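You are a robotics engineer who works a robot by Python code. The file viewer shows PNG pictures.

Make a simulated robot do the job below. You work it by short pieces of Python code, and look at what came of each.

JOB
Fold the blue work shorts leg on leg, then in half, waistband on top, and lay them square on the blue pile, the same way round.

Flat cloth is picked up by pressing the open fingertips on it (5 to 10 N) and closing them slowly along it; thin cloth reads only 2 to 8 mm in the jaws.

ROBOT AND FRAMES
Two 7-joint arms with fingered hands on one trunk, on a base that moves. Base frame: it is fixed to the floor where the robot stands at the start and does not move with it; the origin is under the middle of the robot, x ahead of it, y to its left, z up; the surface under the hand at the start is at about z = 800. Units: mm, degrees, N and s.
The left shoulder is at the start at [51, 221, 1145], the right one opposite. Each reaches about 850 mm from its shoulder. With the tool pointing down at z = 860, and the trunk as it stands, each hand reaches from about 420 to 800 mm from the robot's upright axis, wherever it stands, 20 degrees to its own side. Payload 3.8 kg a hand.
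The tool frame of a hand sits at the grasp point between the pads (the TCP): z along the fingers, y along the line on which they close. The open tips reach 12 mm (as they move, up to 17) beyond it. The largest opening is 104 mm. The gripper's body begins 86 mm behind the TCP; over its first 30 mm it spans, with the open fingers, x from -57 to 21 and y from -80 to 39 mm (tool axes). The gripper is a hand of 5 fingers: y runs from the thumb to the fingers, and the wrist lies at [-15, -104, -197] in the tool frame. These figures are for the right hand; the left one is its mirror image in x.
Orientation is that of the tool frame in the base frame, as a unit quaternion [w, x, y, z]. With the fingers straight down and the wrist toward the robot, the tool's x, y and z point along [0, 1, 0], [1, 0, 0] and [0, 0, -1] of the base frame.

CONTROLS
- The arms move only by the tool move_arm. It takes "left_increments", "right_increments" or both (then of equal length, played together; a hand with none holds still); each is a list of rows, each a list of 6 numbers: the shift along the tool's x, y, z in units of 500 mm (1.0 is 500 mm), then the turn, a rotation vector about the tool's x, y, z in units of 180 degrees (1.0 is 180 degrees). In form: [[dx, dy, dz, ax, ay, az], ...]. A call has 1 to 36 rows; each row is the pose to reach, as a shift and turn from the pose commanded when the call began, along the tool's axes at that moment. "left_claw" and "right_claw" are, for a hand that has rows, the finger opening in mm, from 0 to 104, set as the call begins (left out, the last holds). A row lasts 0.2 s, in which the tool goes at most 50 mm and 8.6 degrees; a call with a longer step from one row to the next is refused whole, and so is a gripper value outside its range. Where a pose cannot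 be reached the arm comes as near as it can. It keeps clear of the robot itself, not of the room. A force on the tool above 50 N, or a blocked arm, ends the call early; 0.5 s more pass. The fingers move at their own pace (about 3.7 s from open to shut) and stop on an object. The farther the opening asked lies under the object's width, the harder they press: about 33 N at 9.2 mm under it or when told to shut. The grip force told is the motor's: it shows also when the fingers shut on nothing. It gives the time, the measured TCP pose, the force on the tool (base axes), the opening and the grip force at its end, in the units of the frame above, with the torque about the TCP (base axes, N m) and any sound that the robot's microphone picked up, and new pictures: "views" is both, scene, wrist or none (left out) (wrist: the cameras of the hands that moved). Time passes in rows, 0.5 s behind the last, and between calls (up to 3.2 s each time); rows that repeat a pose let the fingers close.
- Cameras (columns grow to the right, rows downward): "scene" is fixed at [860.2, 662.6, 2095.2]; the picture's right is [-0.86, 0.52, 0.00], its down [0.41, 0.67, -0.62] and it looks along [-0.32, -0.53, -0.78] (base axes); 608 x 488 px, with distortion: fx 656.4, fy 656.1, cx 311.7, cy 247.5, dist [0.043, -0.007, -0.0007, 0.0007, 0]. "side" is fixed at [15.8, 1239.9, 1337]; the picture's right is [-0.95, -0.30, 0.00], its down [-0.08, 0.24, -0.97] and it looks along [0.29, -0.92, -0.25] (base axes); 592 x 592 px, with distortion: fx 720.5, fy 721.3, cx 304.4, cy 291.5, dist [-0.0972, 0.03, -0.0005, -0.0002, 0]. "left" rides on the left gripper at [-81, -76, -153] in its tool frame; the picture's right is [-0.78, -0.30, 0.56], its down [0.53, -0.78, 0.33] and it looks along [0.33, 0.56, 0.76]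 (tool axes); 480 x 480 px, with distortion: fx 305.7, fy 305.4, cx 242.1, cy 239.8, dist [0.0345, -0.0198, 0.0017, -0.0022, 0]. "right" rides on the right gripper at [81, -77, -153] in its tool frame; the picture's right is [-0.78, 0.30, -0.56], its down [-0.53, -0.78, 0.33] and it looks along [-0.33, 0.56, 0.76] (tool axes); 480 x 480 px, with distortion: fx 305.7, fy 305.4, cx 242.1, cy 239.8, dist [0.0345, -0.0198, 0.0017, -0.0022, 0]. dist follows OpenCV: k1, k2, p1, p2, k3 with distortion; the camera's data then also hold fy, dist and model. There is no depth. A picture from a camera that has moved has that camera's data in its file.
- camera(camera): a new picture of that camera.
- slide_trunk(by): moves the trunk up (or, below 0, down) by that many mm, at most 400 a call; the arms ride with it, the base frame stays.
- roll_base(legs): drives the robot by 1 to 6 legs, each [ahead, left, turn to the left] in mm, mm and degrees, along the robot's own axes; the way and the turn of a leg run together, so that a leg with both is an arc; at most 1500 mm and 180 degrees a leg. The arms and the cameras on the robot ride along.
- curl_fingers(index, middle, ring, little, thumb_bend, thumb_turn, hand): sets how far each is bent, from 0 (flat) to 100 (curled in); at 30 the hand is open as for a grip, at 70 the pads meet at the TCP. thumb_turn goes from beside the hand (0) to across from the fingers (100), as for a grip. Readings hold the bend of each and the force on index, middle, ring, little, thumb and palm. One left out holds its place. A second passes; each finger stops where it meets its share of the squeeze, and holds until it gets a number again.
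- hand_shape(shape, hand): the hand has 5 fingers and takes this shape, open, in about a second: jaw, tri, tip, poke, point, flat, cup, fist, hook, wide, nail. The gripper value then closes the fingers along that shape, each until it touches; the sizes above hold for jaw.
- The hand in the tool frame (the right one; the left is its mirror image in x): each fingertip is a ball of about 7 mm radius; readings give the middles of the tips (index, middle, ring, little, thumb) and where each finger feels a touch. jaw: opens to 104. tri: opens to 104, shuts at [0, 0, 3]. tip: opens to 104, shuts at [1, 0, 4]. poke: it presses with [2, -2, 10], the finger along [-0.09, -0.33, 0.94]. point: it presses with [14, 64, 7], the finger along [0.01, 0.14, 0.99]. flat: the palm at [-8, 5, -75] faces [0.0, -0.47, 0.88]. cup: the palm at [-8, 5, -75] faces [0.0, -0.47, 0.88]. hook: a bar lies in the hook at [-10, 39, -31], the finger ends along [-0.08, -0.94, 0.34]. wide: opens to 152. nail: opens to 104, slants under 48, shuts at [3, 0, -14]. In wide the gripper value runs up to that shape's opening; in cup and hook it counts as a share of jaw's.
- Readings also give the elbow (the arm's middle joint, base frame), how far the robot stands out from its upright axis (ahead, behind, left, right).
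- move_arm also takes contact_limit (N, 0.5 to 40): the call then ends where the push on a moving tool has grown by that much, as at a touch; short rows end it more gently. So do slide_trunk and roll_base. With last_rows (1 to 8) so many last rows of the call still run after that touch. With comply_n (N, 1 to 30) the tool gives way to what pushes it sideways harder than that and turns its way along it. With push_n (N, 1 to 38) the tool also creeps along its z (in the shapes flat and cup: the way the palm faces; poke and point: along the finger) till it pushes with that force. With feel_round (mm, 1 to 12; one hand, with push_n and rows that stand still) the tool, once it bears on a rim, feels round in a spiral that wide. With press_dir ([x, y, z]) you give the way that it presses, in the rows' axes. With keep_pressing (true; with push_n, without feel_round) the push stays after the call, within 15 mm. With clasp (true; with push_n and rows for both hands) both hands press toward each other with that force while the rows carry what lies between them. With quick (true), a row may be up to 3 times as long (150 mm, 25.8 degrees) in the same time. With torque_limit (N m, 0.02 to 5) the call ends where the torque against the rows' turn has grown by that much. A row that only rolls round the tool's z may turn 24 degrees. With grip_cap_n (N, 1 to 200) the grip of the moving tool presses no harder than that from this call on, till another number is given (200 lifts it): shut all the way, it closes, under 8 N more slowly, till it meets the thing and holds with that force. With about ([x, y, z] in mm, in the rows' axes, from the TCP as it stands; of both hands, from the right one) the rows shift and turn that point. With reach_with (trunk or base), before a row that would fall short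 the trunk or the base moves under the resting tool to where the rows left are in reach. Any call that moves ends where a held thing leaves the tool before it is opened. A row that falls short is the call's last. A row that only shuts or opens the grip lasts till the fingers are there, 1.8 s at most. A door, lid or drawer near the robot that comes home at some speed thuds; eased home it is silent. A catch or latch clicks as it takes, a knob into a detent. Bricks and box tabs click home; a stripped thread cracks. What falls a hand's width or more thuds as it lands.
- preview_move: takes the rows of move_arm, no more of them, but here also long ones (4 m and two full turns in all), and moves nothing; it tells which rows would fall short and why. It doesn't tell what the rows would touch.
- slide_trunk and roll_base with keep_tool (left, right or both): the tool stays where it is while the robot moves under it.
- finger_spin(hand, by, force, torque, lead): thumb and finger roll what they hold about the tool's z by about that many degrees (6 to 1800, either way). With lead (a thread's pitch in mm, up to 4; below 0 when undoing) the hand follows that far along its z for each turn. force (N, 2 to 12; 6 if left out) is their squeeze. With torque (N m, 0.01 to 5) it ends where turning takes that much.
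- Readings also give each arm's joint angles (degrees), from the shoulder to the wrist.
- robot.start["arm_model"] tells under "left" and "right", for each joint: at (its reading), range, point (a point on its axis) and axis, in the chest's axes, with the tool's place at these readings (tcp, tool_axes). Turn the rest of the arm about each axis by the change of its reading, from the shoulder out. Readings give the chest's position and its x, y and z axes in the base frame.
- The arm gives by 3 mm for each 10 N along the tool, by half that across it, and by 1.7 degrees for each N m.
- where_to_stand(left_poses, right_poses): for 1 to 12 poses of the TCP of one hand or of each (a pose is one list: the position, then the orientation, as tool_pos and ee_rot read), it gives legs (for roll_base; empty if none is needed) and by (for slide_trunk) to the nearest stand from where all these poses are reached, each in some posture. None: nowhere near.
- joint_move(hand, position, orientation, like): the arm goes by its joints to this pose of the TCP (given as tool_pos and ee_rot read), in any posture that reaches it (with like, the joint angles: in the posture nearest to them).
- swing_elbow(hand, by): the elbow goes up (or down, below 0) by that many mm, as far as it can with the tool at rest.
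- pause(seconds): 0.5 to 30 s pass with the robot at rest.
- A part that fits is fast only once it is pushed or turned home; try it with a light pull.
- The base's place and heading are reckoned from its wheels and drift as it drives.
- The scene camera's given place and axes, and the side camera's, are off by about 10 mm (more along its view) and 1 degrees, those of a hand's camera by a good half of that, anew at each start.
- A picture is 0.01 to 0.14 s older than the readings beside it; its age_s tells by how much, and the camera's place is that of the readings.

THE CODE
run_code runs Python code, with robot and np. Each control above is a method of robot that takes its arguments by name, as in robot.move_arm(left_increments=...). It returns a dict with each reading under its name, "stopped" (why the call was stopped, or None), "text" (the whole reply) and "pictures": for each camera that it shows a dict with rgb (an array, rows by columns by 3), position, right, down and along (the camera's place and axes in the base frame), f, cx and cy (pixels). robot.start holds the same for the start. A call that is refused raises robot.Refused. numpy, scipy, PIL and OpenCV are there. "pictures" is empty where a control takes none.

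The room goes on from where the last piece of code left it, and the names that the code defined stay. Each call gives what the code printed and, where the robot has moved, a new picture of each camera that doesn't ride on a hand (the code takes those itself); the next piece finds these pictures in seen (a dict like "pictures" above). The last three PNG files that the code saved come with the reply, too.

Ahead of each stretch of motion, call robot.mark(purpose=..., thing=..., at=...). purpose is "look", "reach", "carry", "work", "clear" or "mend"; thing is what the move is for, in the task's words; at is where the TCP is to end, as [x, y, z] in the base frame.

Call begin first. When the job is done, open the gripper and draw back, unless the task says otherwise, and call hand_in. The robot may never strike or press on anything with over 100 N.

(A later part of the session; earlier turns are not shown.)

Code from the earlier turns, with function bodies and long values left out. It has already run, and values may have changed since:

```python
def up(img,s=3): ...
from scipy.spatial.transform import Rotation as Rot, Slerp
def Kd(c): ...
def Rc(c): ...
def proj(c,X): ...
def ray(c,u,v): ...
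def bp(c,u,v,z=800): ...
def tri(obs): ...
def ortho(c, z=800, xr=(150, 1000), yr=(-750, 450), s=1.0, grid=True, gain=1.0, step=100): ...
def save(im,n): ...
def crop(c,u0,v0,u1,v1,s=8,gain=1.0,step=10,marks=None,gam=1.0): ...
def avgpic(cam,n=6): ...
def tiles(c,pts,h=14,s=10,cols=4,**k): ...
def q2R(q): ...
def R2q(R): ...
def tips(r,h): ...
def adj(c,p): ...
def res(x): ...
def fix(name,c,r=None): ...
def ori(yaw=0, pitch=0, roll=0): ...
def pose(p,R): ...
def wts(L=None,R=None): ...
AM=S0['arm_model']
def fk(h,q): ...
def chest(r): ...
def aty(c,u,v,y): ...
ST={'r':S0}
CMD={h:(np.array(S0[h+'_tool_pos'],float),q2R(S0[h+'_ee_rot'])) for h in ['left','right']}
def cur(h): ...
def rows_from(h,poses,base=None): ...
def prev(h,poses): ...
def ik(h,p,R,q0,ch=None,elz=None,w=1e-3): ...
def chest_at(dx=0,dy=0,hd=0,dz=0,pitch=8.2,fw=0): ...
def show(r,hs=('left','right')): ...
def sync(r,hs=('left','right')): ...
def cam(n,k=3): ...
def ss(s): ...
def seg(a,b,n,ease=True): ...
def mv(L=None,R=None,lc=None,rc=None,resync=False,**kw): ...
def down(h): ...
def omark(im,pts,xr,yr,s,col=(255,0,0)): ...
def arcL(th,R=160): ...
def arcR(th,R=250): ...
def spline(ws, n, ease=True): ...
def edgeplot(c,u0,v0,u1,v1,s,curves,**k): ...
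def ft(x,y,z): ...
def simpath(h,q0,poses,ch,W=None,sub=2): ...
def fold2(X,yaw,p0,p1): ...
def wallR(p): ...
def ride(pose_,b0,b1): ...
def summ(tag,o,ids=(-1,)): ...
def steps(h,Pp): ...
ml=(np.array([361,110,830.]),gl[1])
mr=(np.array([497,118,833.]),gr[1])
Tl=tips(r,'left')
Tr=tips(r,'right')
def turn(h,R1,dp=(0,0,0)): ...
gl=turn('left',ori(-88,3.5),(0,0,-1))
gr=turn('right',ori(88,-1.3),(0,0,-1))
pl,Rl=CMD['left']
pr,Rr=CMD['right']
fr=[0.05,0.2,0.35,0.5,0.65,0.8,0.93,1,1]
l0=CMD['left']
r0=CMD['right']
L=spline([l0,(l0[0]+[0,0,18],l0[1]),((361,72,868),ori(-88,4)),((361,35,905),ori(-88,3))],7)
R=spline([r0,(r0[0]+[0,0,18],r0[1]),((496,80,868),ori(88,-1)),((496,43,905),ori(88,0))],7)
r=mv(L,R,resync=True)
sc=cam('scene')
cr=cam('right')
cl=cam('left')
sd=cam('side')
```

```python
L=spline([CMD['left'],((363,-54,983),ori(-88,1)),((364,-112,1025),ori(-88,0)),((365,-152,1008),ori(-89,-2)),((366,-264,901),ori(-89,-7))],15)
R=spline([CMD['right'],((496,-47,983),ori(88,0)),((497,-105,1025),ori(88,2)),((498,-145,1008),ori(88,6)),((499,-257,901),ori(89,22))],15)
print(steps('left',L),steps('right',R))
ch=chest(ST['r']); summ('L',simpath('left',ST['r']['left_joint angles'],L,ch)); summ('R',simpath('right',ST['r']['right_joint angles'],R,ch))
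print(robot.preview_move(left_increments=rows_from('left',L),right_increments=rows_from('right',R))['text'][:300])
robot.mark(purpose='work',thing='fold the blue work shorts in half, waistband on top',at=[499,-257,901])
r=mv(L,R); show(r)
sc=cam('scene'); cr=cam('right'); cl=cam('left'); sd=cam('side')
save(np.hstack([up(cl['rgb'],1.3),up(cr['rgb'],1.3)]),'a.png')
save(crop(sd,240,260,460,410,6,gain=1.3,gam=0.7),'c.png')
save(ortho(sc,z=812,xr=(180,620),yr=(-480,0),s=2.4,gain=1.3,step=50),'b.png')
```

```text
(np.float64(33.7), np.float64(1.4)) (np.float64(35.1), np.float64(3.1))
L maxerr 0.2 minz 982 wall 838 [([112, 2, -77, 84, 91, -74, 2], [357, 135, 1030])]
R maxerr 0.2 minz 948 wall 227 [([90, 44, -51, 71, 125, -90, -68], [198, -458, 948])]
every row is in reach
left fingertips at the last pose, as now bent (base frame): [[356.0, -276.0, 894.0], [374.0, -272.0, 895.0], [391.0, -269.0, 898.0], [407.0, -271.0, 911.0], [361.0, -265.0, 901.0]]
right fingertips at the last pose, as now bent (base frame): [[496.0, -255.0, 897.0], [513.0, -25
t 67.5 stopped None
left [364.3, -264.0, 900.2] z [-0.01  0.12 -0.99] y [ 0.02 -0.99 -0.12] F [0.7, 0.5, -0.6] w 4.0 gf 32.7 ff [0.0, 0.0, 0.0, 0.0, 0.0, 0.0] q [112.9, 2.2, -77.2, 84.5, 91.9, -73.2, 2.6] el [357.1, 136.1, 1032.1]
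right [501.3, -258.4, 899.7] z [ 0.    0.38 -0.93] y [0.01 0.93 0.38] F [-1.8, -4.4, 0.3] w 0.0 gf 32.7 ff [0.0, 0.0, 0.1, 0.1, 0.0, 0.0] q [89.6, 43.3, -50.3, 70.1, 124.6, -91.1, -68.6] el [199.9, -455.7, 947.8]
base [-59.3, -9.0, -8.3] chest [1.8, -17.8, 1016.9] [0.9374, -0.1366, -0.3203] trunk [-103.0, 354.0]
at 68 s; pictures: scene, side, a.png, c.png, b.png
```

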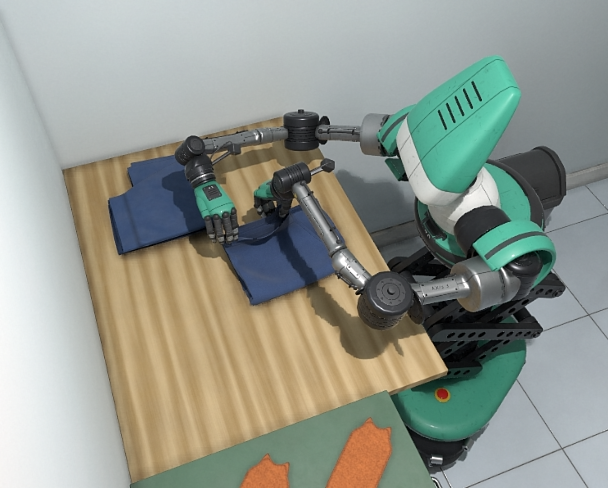

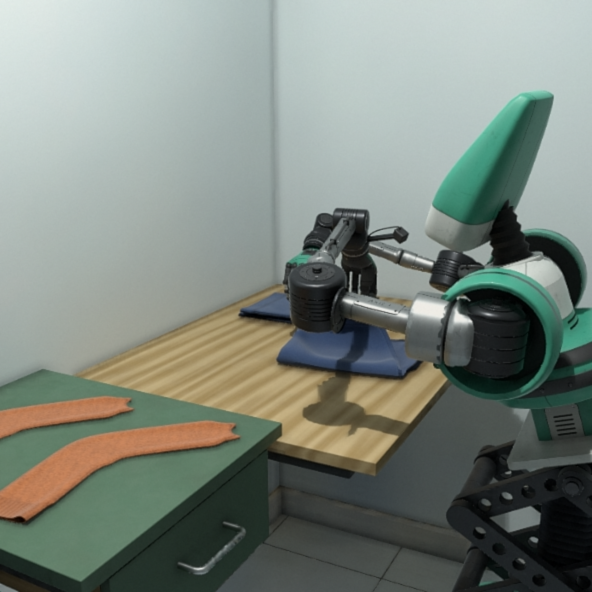

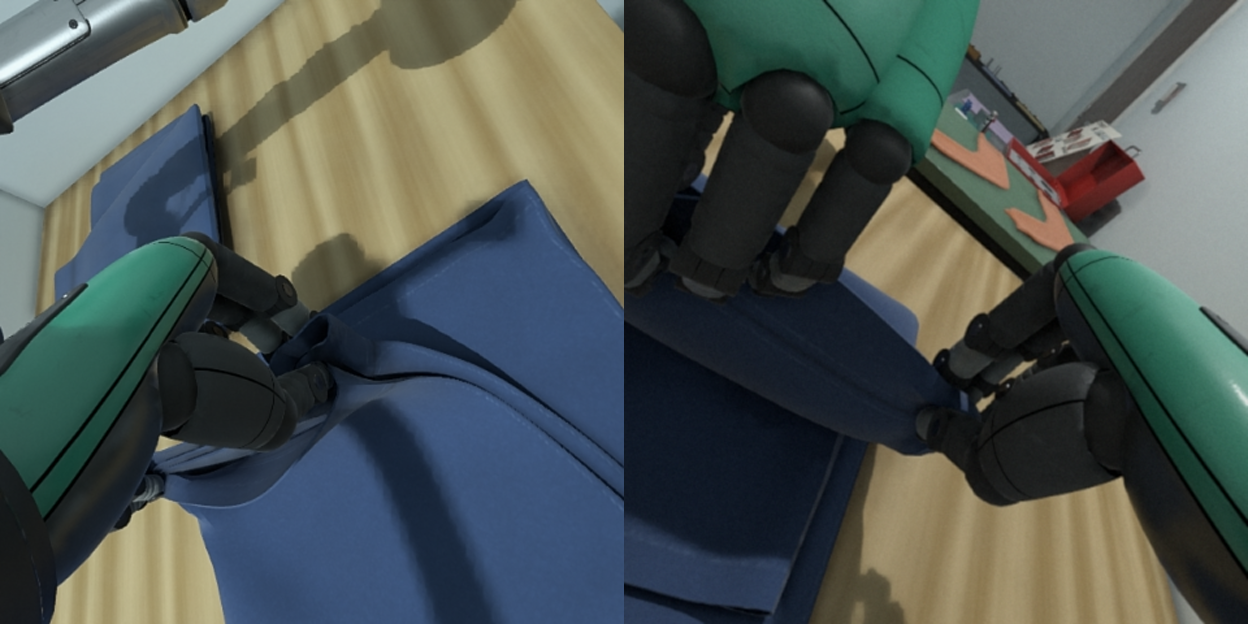

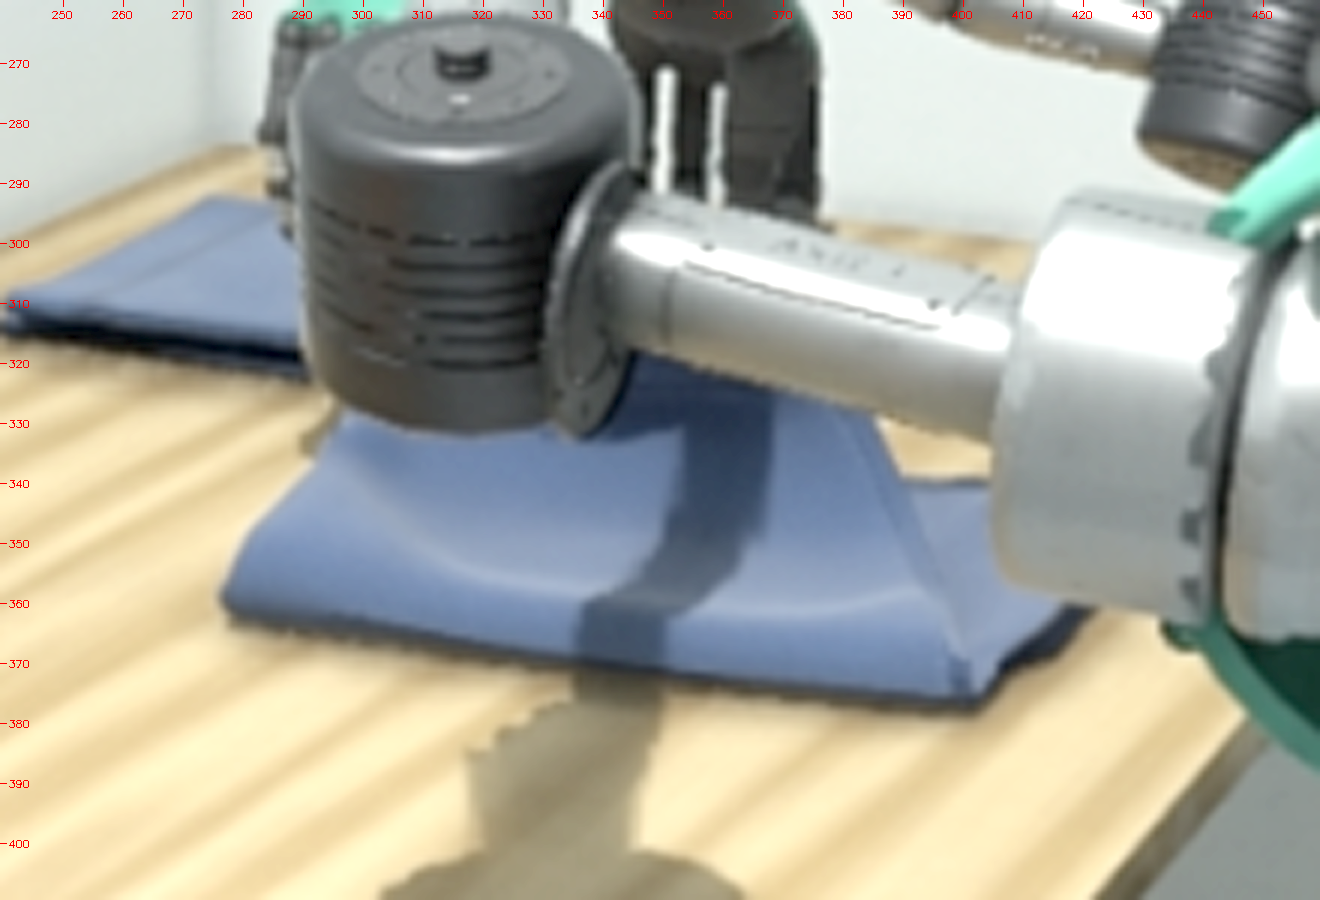

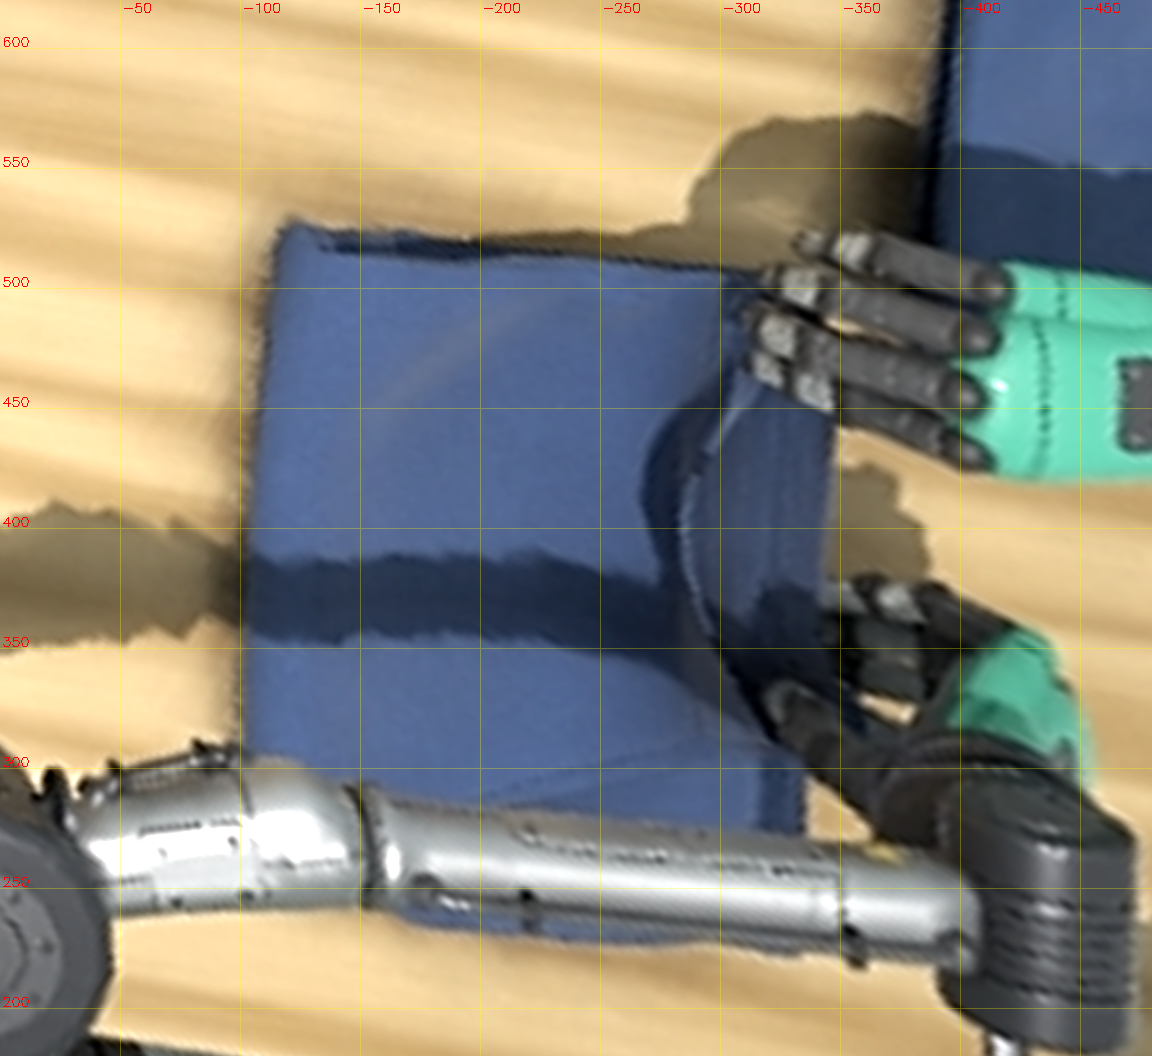

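```python
robot.mark(purpose='work',thing='fold the blue work shorts in half, waistband on top',at=[502,-331,836])
L=spline([CMD['left'],((367,-312,862),ori(-89,-13)),((368,-343,837),ori(-89,-17))],7)
R=spline([CMD['right'],((501,-300,862),ori(89,30)),((502,-331,836),ori(89,36))],7)
ch=chest(ST['r']); summ('L',simpath('left',ST['r']['left_joint angles'],L,ch)); summ('R',simpath('right',ST['r']['right_joint angles'],R,ch))
t=robot.preview_move(left_increments=rows_from('left',L),right_increments=rows_from('right',R))['text']; print(t[:300])
if t.startswith('every'):
    r=mv(L,R); show(r)
sc=cam('scene'); cr=cam('right'); cl=cam('left'); sd=cam('side')
save(np.hstack([up(cl['rgb'],1.3),up(cr['rgb'],1.3)]),'a.png')
save(crop(sd,240,260,460,410,6,gain=1.3,gam=0.7),'c.png')
save(ortho(sc,z=812,xr=(180,620),yr=(-480,0),s=2.4,gain=1.3,step=50),'b.png')
```

```text
L maxerr 14.7 minz 1024 wall 724 [([121, -21, -97, 51, 108, -68, -7], [306, 28, 1056])]
R maxerr 0.1 minz 919 wall 223 [([82, 42, -46, 50, 133, -100, -88], [194, -451, 919])]
every row is in reach
left fingertips at the last pose, as now bent (base frame): [[358.0, -354.0, 828.0], [376.0, -350.0, 829.0], [393.0, -347.0, 834.0], [409.0, -352.0, 845.0], [363.0, -344.0, 837.0]]
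right fingertips at the last pose, as now bent (base frame): [[499.0, -328.0, 832.0], [516.0, -32
t 69.6 stopped None
left [365.8, -342.6, 836.1] z [-0.01  0.29 -0.96] y [ 0.02 -0.96 -0.29] F [1.0, 0.7, -0.1] w 4.0 gf 32.9 ff [0.1, 0.0, 0.0, 0.0, 0.0, 0.0] q [115.3, -23.1, -88.5, 49.9, 98.2, -73.4, -7.8] el [303.0, 18.9, 1035.0]
right [504.1, -331.4, 835.0] z [ 0.01  0.59 -0.81] y [0.01 0.81 0.59] F [-2.1, -4.8, 0.2] w 0.0 gf 32.9 ff [0.1, 0.0, 0.1, 0.0, 0.0, 0.1] q [82.6, 40.9, -45.7, 47.6, 131.6, -101.1, -88.0] el [199.0, -447.2, 920.2]
base [-59.3, -8.9, -8.3] chest [1.5, -17.3, 1016.8] [0.9375, -0.1367, -0.3201] trunk [-103.0, 354.0]
at 70 s; pictures: scene, side, a.png, c.png, b.png
```

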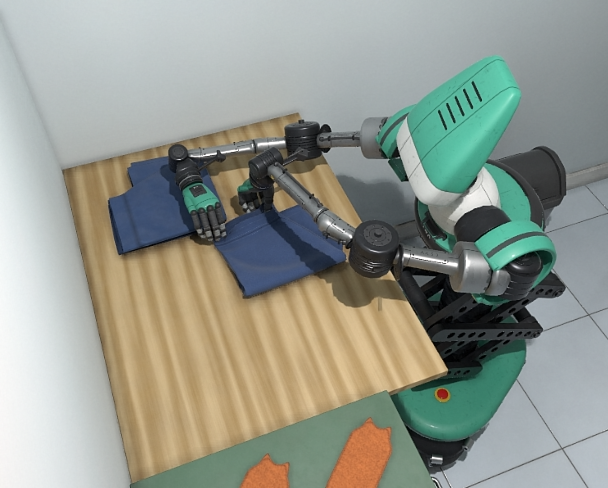

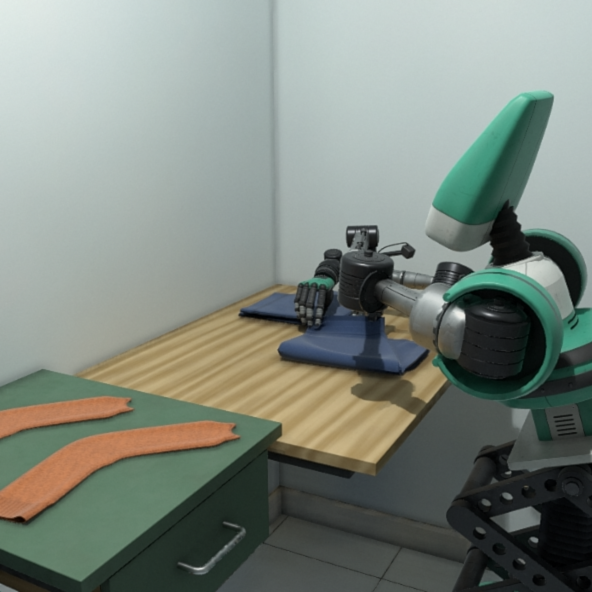

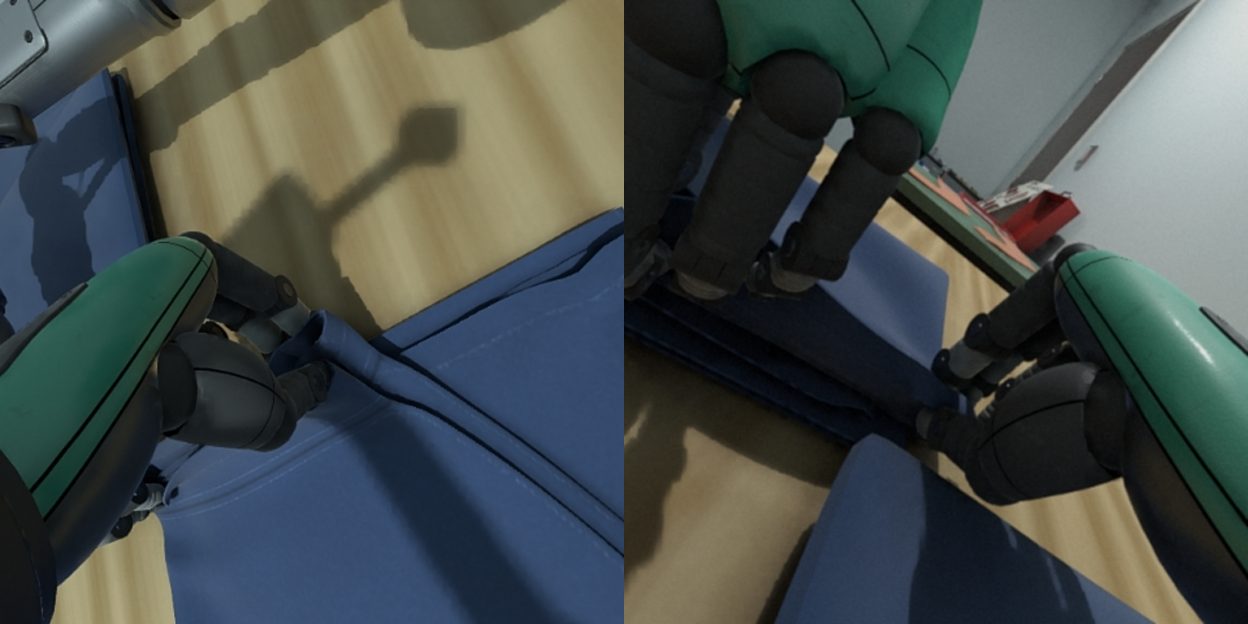

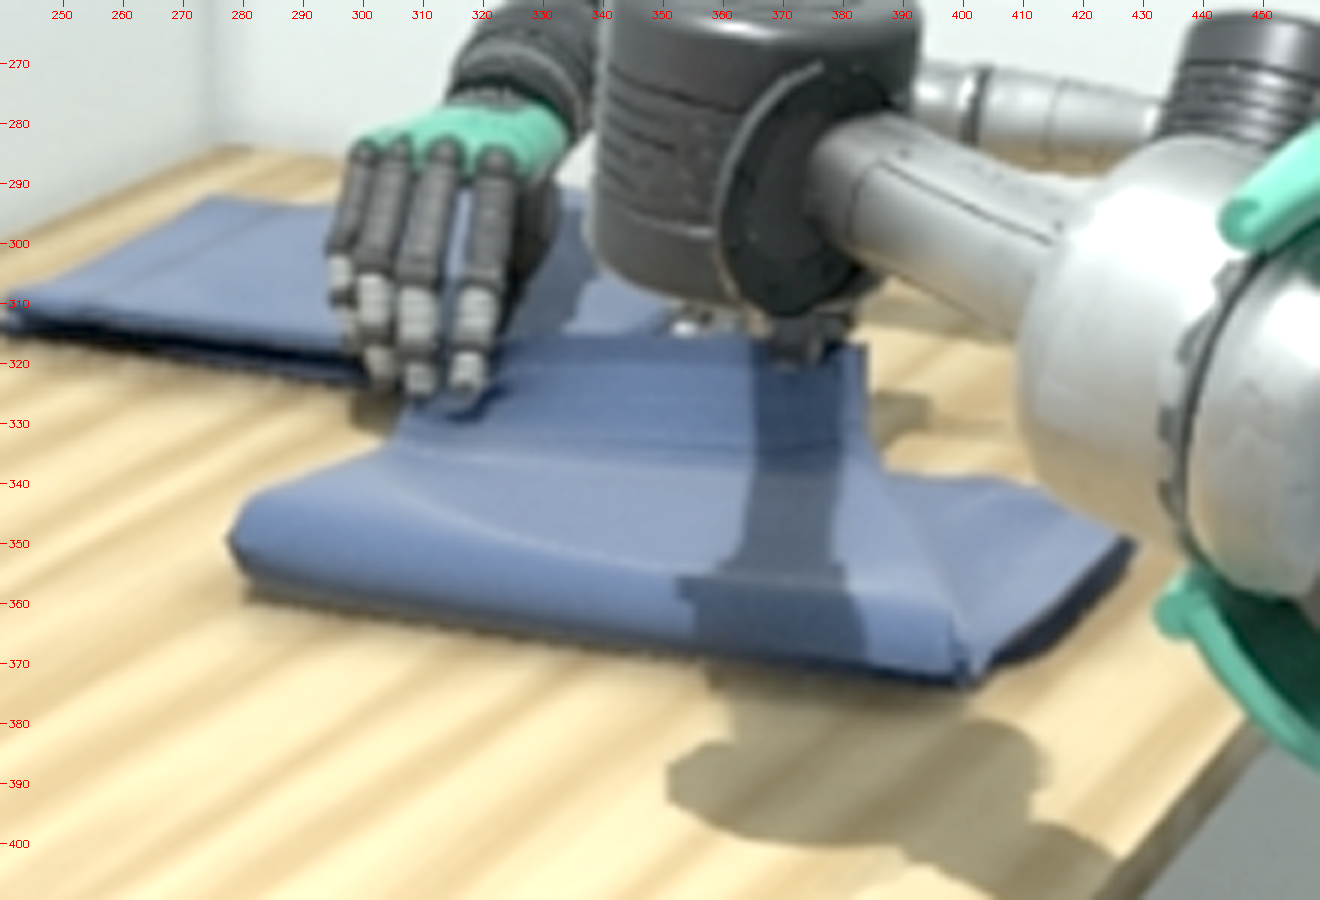

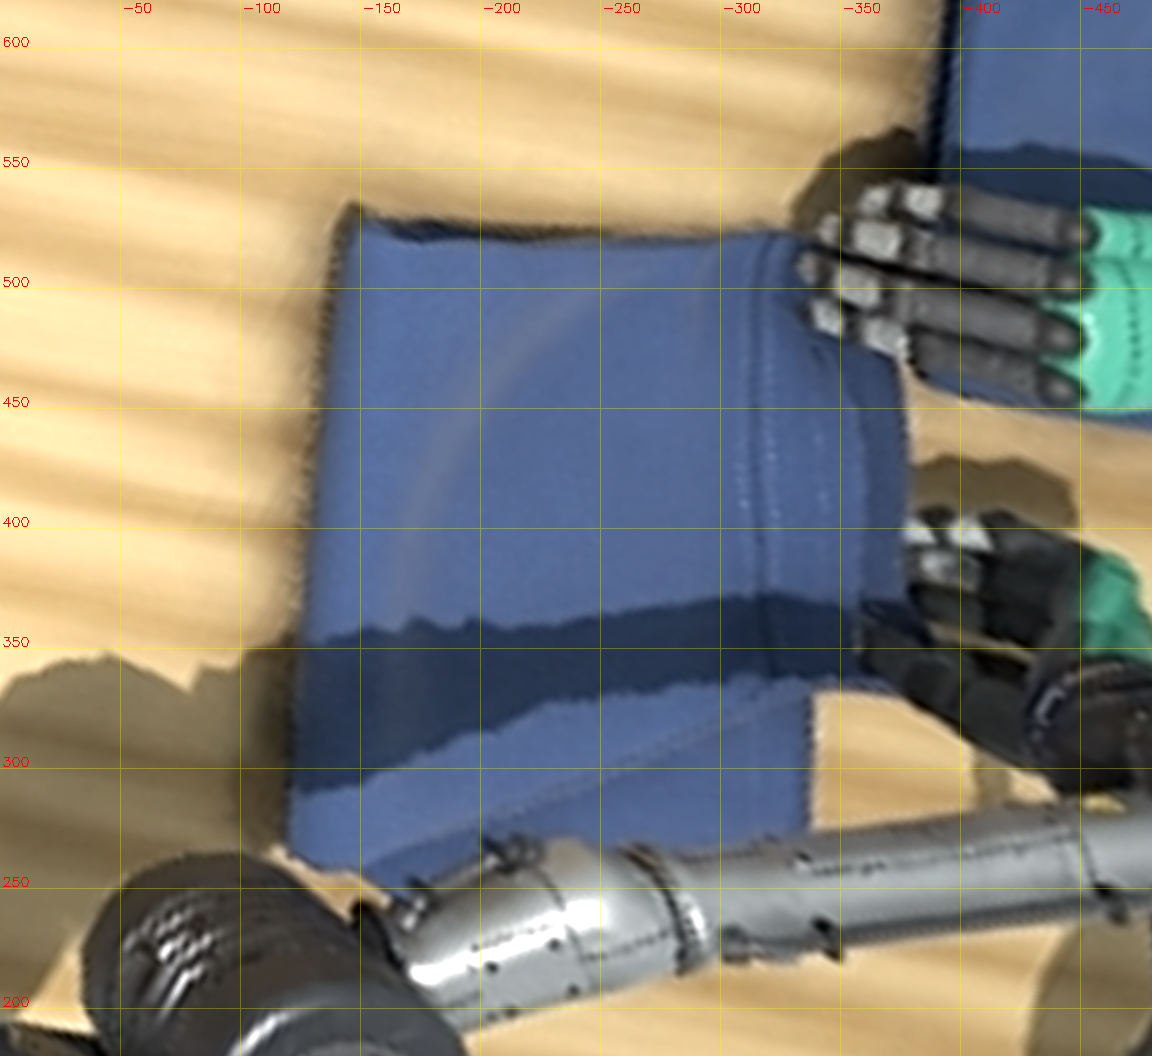

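```python
robot.mark(purpose='clear',thing='blue work shorts, folded in half',at=[503,-355,885])
l0=CMD['left']; r0=CMD['right']
L=[((368,-341,836),ori(-89,-15)),((368,-339,836),ori(-89,-13)),((368,-339,838),ori(-89,-11)),((368,-340,842),ori(-89,-9))]; L+=spline([L[-1],((368,-344,860),ori(-89,-5)),((368,-335,895),ori(-89,0))],5)
R=[((502,-328,835),ori(89,33)),((502,-326,835),ori(89,30)),((502,-326,836),ori(89,27)),((502,-329,838),ori(89,25))]; R+=spline([R[-1],((503,-348,850),ori(88,22)),((503,-362,890),ori(85,12))],5)
t=robot.preview_move(left_increments=rows_from('left',L),right_increments=rows_from('right',R))['text']; print(t[:200])
if t.startswith('every'):
    r=mv(L,R,lc=45,rc=36); show(r)
sc=cam('scene'); cr=cam('right'); cl=cam('left'); sd=cam('side')
save(np.hstack([up(cl['rgb'],1.3),up(cr['rgb'],1.3)]),'a.png')
save(crop(sd,240,260,460,410,6,gain=1.3,gam=0.7),'c.png')
save(ortho(sc,z=812,xr=(180,620),yr=(-480,0),s=2.4,gain=1.3,step=50),'b.png')
```

```text
every row is in reach
left fingertips at the last pose, as now bent (base frame): [[357.0, -348.0, 890.0], [376.0, -343.0, 890.0], [393.0, -339.0, 894.0], [409.0, -341.0, 906.0], [363.0, -336.0, 895.0
t 72.0 stopped None
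left [365.6, -334.7, 894.4] z [ 0. -0. -1.] y [ 0.02 -1.    0.  ] F [-0.1, -0.2, 0.1] w 45.6 gf 0.0 ff [0.1, 0.1, 0.0, 0.0, 0.1, 0.1] q [118.9, -5.9, -86.6, 73.7, 99.5, -58.0, -0.6] el [341.2, 96.1, 1057.8]
right [505.6, -363.1, 889.1] z [ 0.02  0.21 -0.98] y [0.08 0.97 0.21] F [-1.1, -4.8, 0.3] w 36.8 gf 0.0 ff [0.0, 0.0, 0.1, 0.1, 0.0, 0.1] q [95.3, 46.2, -52.9, 58.6, 117.0, -99.8, -74.8] el [194.0, -466.1, 971.9]
base [-59.3, -8.9, -8.3] chest [1.4, -17.7, 1017.1] [0.9376, -0.1366, -0.3197] trunk [-103.0, 354.0]
at 72 s; pictures: scene, side, a.png, c.png, b.png
```

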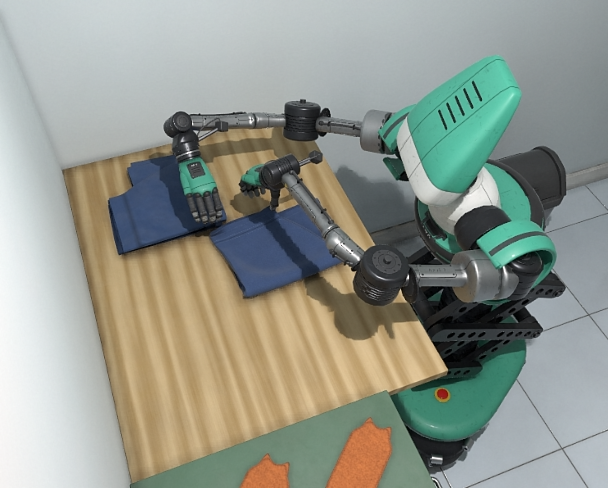

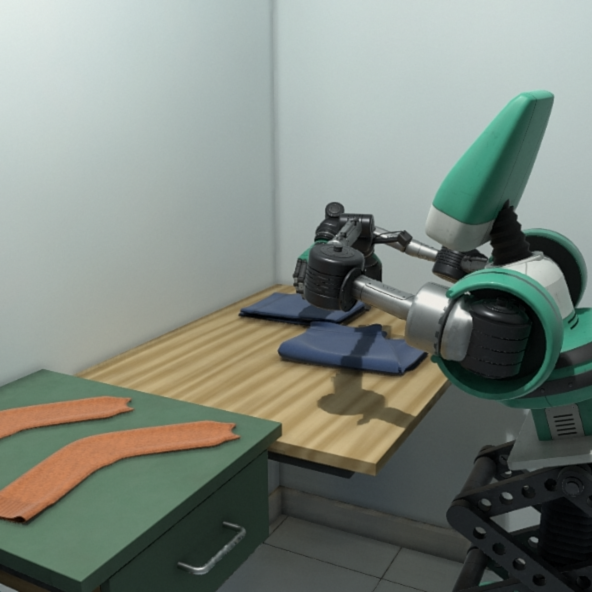

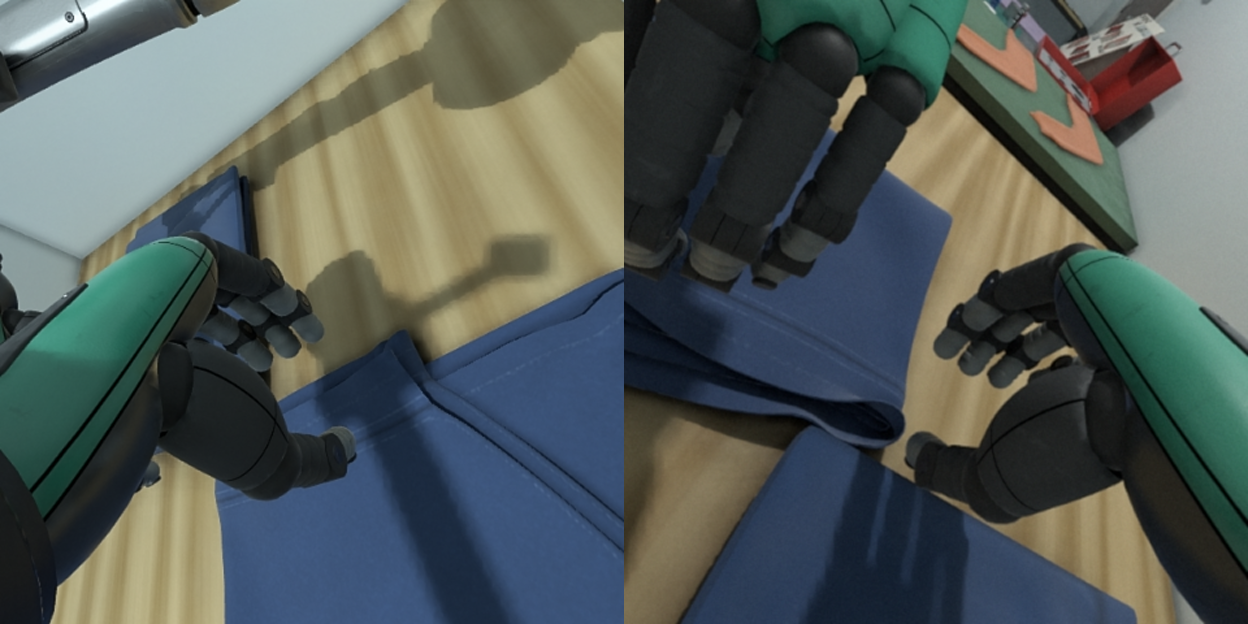

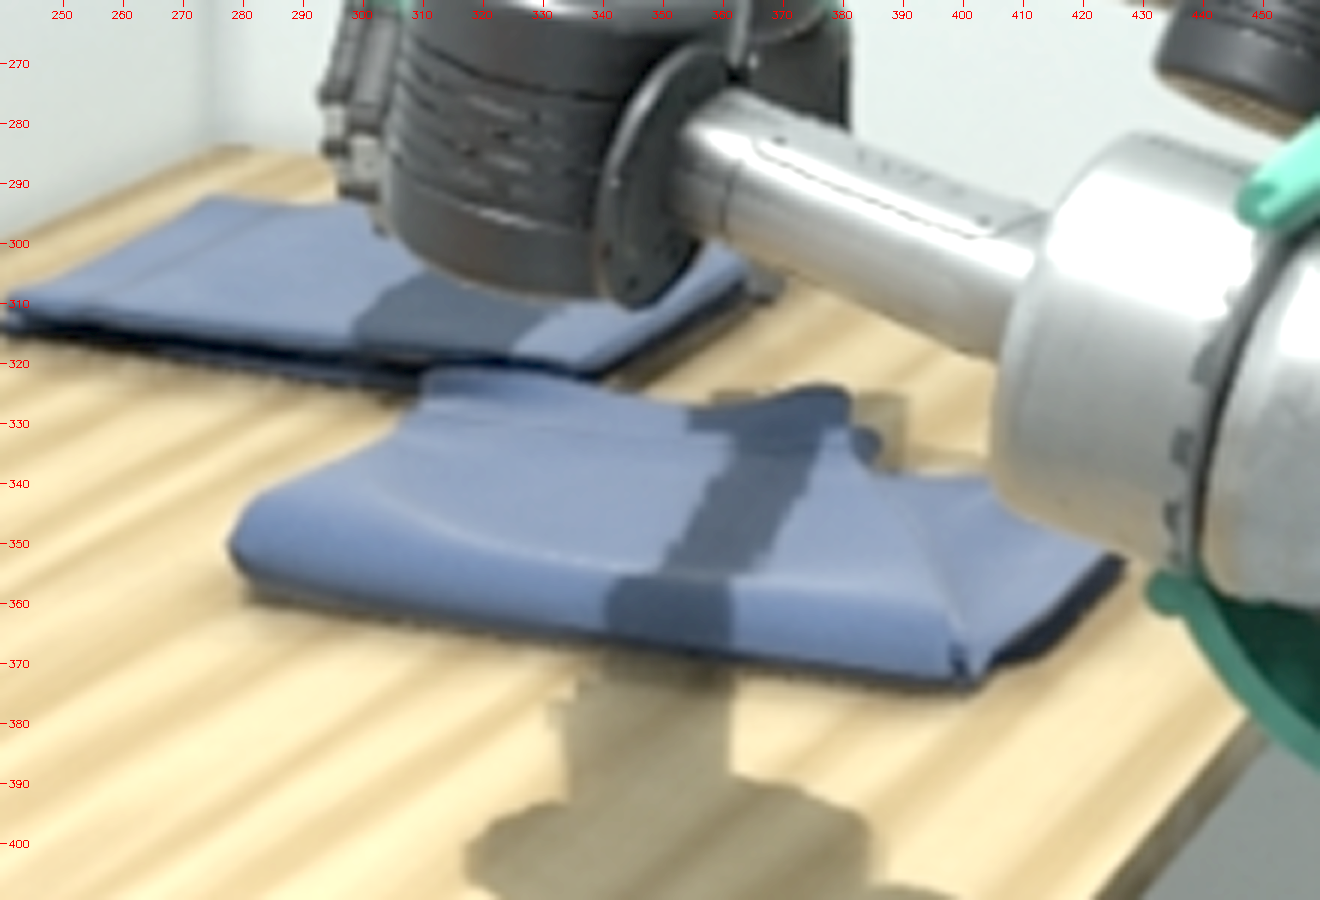

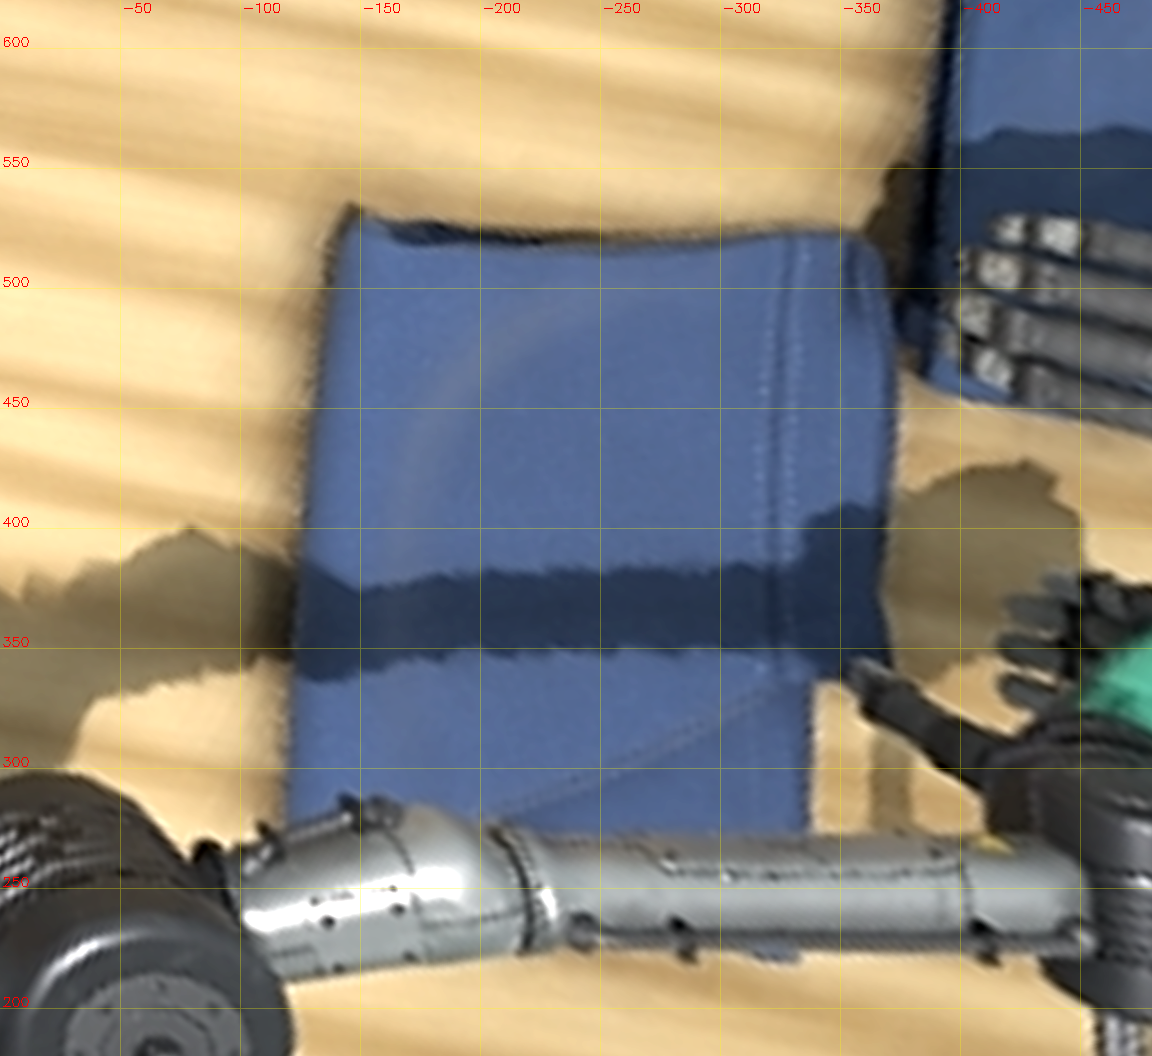

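```python
for n,a,b in [('nl',(226,219.5),(333.5,320.5)),('nr',(198,151.3),(375.5,294.7)),('fl',(122.5,251),(240.5,309)),('fr',(109,198),(274,292)),('hem',(131,162.5),(311,288))]:
    Xp,e=tri([(sc,*a),(sd,*b)]); print(n,Xp.round(0),e, bp(sc,*a,822).round(0))
print('packet far fold corner',tri([(sd,277.5,350),(sc,246,295)]))
print('head',[aty(sd,*uv,-40).round(0) for uv in [(427,210),(428,232),(455,252),(482,246),(520,97),(553,97)]])
rr=ST['r']; b0=rr['robot x, y, heading']
def chT(st,tr):
    if tr==-120: return chest_at(*st,dz=-133,pitch=18.6,fw=50)
    if tr==0: return chest_at(*st,dz=0,pitch=8.2,fw=2)
    if tr==-60: return chest_at(*st,dz=-66,pitch=13.4,fw=26)
PL=(np.array([500,-157,860.]),ori(-96,5)); PR=(np.array([295,-142,860.]),ori(-82,5))
for tr in [-120,0]:
    ch=chT(b0,tr); dz=tr+120
    l0=(cur('left')[0]+[0,0,dz],cur('left')[1]); r0=(cur('right')[0]+[0,0,dz],cur('right')[1])
    ql=simpath('left',rr['left_joint angles'],[l0],ch)[-1][0]; qr=simpath('right',rr['right_joint angles'],[r0],ch)[-1][0]
    La=spline([l0,((400,-150,930),ori(-92,0)),((490,-110,920),ori(-96,3)),PL],24)
    Ra=spline([r0,((420,-430,930),ori(20,10)),((300,-330,930),ori(-30,10)),((290,-180,900),ori(-75,5)),PR],24)
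    ol=simpath('left',ql,La,ch); orr=simpath('right',qr,Ra,ch)
    summ(f'{tr} L',ol,(11,-1)); summ(f'{tr} R',orr,(7,15,-1))
    for elz in [1050,1150,1250]:
        q,e,el,wr=ik('right',(295,-142,816),PR[1],orr[-1][0],ch=ch,elz=elz); print('   ik',elz,q.round(0),round(e,1),el.round(0))
```

```text
nl [ 467. -370.  829.] [array([-0.2,  0.3]), array([ 0.3, -0.2])] [ 464. -376.  822.]
nr [ 422. -634.  828.] [array([-0.1,  0.1]), array([ 0.1, -0. ])] [ 420. -640.  822.]
fl [ 727. -410.  823.] [array([ 0.1, -0.3]), array([-0.2,  0.2])] [ 728. -411.  822.]
fr [ 697. -587.  828.] [array([-0.5,  0.9]), array([ 0.8, -0.5])] [ 694. -595.  822.]
hem [ 608. -670.  830.] [array([-1.9,  3.8]), array([ 3.3, -2.3])] [ 596. -690.  822.]
packet far fold corner (array([ 528.48624093, -141.21007485,  824.78108078]), [array([ 0.1, -0. ]), array([-0.1,  0.1])])
head [array([ 207.,  -40., 1153.]), array([ 203.,  -40., 1114.]), array([ 154.,  -40., 1080.]), array([ 108.,  -40., 1094.]), array([  58.,  -40., 1348.]), array([   6.,  -40., 1348.])]
-120 L maxerr 0.2 minz 1002 wall 809 [([118, 28, -81, 101, 107, -65, -9], [351, 266, 1055]), ([107, 23, -81, 80, 110, -63, -36], [361, 242, 1002])]
-120 R maxerr 39.1 minz 970 wall 116 [([85, 94, -50, 115, 102, -57, -4], [-27, -533, 1022]), ([142, 60, -93, 142, 82, -114, 111], [116, -499, 1097]), ([148, 15, -110, 125, 112, -105, 171], [227, -323, 1182])]
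   ik 1050 [ 152.    8. -120.  126.  113.  -93.  171.] 1.4 [ 225. -289. 1196.]
   ik 1150 [ 153.    7. -120.  126.  114.  -92.  171.] 0.5 [ 222. -285. 1200.]
   ik 1250 [ 169.   -4. -128.  126.  126.  -77.  163.] 0.0 [ 170. -224. 1248.]
0 L maxerr 0.2 minz 1087 wall 793 [([99, 25, -94, 94, 102, -51, -19], [313, 260, 1147]), ([86, 15, -88, 61, 114, -55, -54], [313, 209, 1087])]
0 R maxerr 28.1 minz 1068 wall 115 [([64, 84, -60, 105, 97, -41, -15], [-28, -528, 1127]), ([70, 62, -72, 143, 34, -113, 104], [74, -498, 1077]), ([101, 18, -109, 115, 79, -114, 171], [236, -338, 1151])]
   ik 1050 [  93.   17. -110.  112.   71. -114.  171.] 1.8 [ 234. -336. 1108.]
   ik 1150 [  93.   17. -110.  112.   71. -114.  171.] 1.8 [ 235. -336. 1109.]
   ik 1250 [  93.   17. -110.  112.   71. -114.  171.] 1.9 [ 235. -335. 1109.]
at 72 s; pictures: none, as the robot has not moved
```

```python
LO,HI=np.array(AM['left']['range']).T
def marg(o): 
    Q=np.array([a[0] for a in o]); m=np.minimum(Q-LO,HI-Q).min(0); return int(m.min()),int(m.argmin())+1
def toR(p,st):
    return Rot.from_euler('z',-st[2],degrees=True).apply(np.asarray(p,float)-[st[0],st[1],0])
def ph(tag,o): return f"{tag} err {max(a[1] for a in o):.0f} m{marg(o)} ez {min(a[2][2] for a in o):.0f} wall {min(wallR(a[2]) for a in o):.0f} q{o[-1][0].round(0).astype(int).tolist()} el{o[-1][2].round(0).astype(int).tolist()}"
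GL=(np.array([500,-157,817.]),ori(-96,5)); GR=(np.array([295,-142,817.]),ori(-84,5))
RES={}
for st in [(-60,80,-30),(-100,60,-25),(-60,140,-35),(-120,120,-25),(-40,60,-38)]:
  for tr in [-120,0]:
    ch=chT(st,tr); dz=tr+120
    l0=ride((cur('left')[0]+[0,0,dz],cur('left')[1]),b0,st); r0=ride((cur('right')[0]+[0,0,dz],cur('right')[1]),b0,st)
    ql=simpath('left',rr['left_joint angles'],[l0],ch)[-1][0]; qr=simpath('right',rr['right_joint angles'],[r0],ch)[-1][0]
    La=spline([l0,((420,-170,920),ori(-100,0)),PL,GL],14)
    Ra=spline([r0,((300,-380,930),ori(-10,10)),((290,-200,900),ori(-70,5)),PR,GR],14)
    ol=simpath('left',ql,La,ch); orr=simpath('right',qr,Ra,ch)
    print(st,tr,l0[0].round(0),r0[0].round(0)); print('  ',ph('L',ol)); print('  ',ph('R',orr))
    RES[st,tr]=(ol[-1][0],orr[-1][0])
```

```text
(-60, 80, -30) -120 [ 214. -380.  894.] [ 334. -458.  889.]
   L err 0 m(22, 2) ez 994 wall 755 q[105, 46, -86, 93, 104, -53, -24] el[425, 275, 994]
   R err 0 m(1, 6) ez 967 wall 180 q[128, 9, -104, 116, 87, -111, 156] el[148, -316, 1096]
(-60, 80, -30) 0 [ 214. -380. 1014.] [ 334. -458. 1009.]
   L err 0 m(19, 2) ez 1080 wall 758 q[84, 36, -91, 73, 109, -42, -42] el[383, 248, 1080]
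   R err 0 m(1, 6) ez 1031 wall 200 q[91, 9, -107, 103, 58, -111, 149] el[116, -300, 1098]
(-100, 60, -25) -120 [ 213. -374.  894.] [ 339. -442.  889.]
   L err 0 m(21, 2) ez 987 wall 765 q[104, 37, -83, 80, 108, -57, -35] el[374, 253, 987]
   R err 0 m(1, 6) ez 967 wall 157 q[128, 9, -105, 110, 88, -111, 155] el[143, -314, 1095]
(-100, 60, -25) 0 [ 213. -374. 1014.] [ 339. -442. 1009.]
   L err 0 m(19, 2) ez 1070 wall 763 q[82, 25, -86, 56, 114, -50, -55] el[324, 213, 1070]
   R err 0 m(1, 6) ez 1032 wall 174 q[90, 8, -105, 96, 59, -111, 148] el[111, -298, 1097]
(-60, 140, -35) -120 [ 173. -342.  894.] [ 286. -430.  889.]
   L err 0 m(21, 2) ez 996 wall 775 q[106, 44, -87, 89, 102, -52, -21] el[441, 280, 996]
   R err 0 m(1, 6) ez 968 wall 240 q[124, 15, -102, 116, 77, -112, 146] el[99, -296, 1076]
(-60, 140, -35) 0 [ 173. -342. 1014.] [ 286. -430. 1009.]
   L err 0 m(18, 2) ez 1080 wall 782 q[84, 33, -91, 67, 108, -41, -39] el[394, 253, 1080]
   R err 0 m(1, 6) ez 1045 wall 265 q[85, 15, -101, 102, 46, -111, 136] el[60, -270, 1073]
(-120, 120, -25) -120 [ 193. -314.  894.] [ 319. -382.  889.]
   L err 0 m(20, 2) ez 986 wall 815 q[104, 23, -81, 62, 108, -59, -39] el[354, 241, 986]
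   R err 0 m(1, 6) ez 968 wall 214 q[125, 18, -105, 110, 79, -112, 146] el[101, -297, 1078]
(-120, 120, -25) 0 [ 193. -314. 1014.] [ 319. -382. 1009.]
   L err 1 m(9, 4) ez 1079 wall 812 q[84, -3, -79, 11, 117, -59, -73] el[260, 140, 1079]
   R err 0 m(1, 6) ez 1048 wall 232 q[85, 17, -99, 95, 49, -111, 137] el[64, -272, 1076]
(-40, 60, -38) -120 [ 168. -434.  894.] [ 275. -528.  889.]
   L err 0 m(23, 2) ez 1002 wall 684 q[107, 65, -89, 108, 103, -50, -20] el[447, 281, 1002]
   R err 0 m(1, 6) ez 966 wall 165 q[128, -2, -101, 112, 87, -111, 156] el[144, -314, 1096]
(-40, 60, -38) 0 [ 168. -434. 1014.] [ 275. -528. 1009.]
   L err 0 m(20, 2) ez 1103 wall 694 q[87, 54, -98, 91, 106, -35, -35] el[423, 258, 1103]
   R err 0 m(1, 6) ez 1028 wall 192 q[90, -1, -107, 100, 57, -111, 149] el[112, -299, 1095]
at 72 s; pictures: none, as the robot has not moved
```

```python
GR=(np.array([295,-142,817.]),ori(-78,5))
for st in [(-59,-9,-8),(-90,30,-20),(-80,80,-28),(-100,120,-30)]:
  for tr in [-120,0]:
    ch=chT(st,tr); s=f'{st} {tr}: '
    for elz in ([1120,1180,1240] if tr<0 else [1150,1230,1310]):
        q,e,el,wr=ik('right',*GR,[140,10,-115,110,90,-90,140],ch=ch,elz=elz); s+=f"\n     {q.round(0).astype(int).tolist()} e{e:.0f} el{el.round(0).astype(int).tolist()} rel{toR(el,st).round(0).astype(int).tolist()}"
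    print(s)
```

```text
(-59, -9, -8) -120: 
     [148, 11, -116, 128, 108, -97, 171] e1 el[236, -305, 1180] rel[333, -252, 1180]
     [149, 11, -117, 128, 109, -96, 171] e0 el[233, -302, 1184] rel[330, -249, 1184]
     [165, 1, -126, 128, 119, -80, 164] e0 el[185, -247, 1239] rel[275, -201, 1239]
(-59, -9, -8) 0: 
     [99, 16, -115, 115, 73, -109, 171] e0 el[241, -328, 1136] rel[341, -274, 1136]
     [101, 15, -116, 114, 75, -107, 171] e2 el[242, -325, 1145] rel[342, -271, 1145]
     [103, 14, -119, 114, 77, -104, 171] e3 el[244, -319, 1157] rel[343, -265, 1157]
(-90, 30, -20) -120: 
     [134, 10, -108, 117, 92, -107, 159] e0 el[173, -324, 1120] rel[368, -242, 1120]
     [148, 4, -118, 117, 102, -93, 157] e0 el[152, -285, 1180] rel[335, -214, 1180]
     [167, -9, -128, 117, 118, -74, 150] e0 el[106, -204, 1238] rel[264, -153, 1238]
(-90, 30, -20) 0: 
     [102, 7, -117, 103, 70, -102, 156] e0 el[157, -305, 1151] rel[346, -230, 1151]
     [119, -5, -131, 103, 87, -84, 160] e0 el[160, -247, 1230] rel[330, -175, 1230]
     [135, -22, -144, 103, 107, -63, 157] e0 el[139, -155, 1285] rel[278, -96, 1285]
(-80, 80, -28) -120: 
     [134, 10, -108, 117, 87, -105, 151] e0 el[130, -308, 1120] rel[368, -244, 1120]
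     [148, 4, -118, 117, 97, -91, 150] e0 el[115, -267, 1180] rel[335, -215, 1180]
     [167, -9, -129, 117, 113, -71, 145] e0 el[81, -180, 1238] rel[264, -154, 1238]
(-80, 80, -28) 0: 
     [102, 7, -117, 103, 65, -100, 149] e0 el[117, -287, 1151] rel[346, -232, 1151]
     [119, -4, -132, 103, 82, -82, 154] e0 el[129, -231, 1230] rel[330, -176, 1230]
     [135, -22, -144, 103, 102, -61, 154] e0 el[121, -135, 1285] rel[278, -96, 1285]
(-100, 120, -30) -120: 
     [134, 12, -111, 113, 83, -101, 143] e0 el[89, -286, 1120] rel[367, -257, 1120]
     [148, 6, -122, 113, 94, -87, 144] e0 el[78, -242, 1180] rel[335, -224, 1180]
     [167, -10, -135, 113, 112, -66, 138] e0 el[53, -142, 1237] rel[264, -151, 1237]
(-100, 120, -30) 0: 
     [102, 9, -117, 99, 62, -96, 142] e0 el[78, -263, 1151] rel[346, -242, 1151]
     [119, -3, -134, 99, 81, -78, 148] e0 el[95, -205, 1230] rel[331, -184, 1230]
     [131, -17, -146, 99, 97, -61, 148] e0 el[97, -130, 1274] rel[295, -118, 1274]
at 72 s; pictures: none, as the robot has not moved
```

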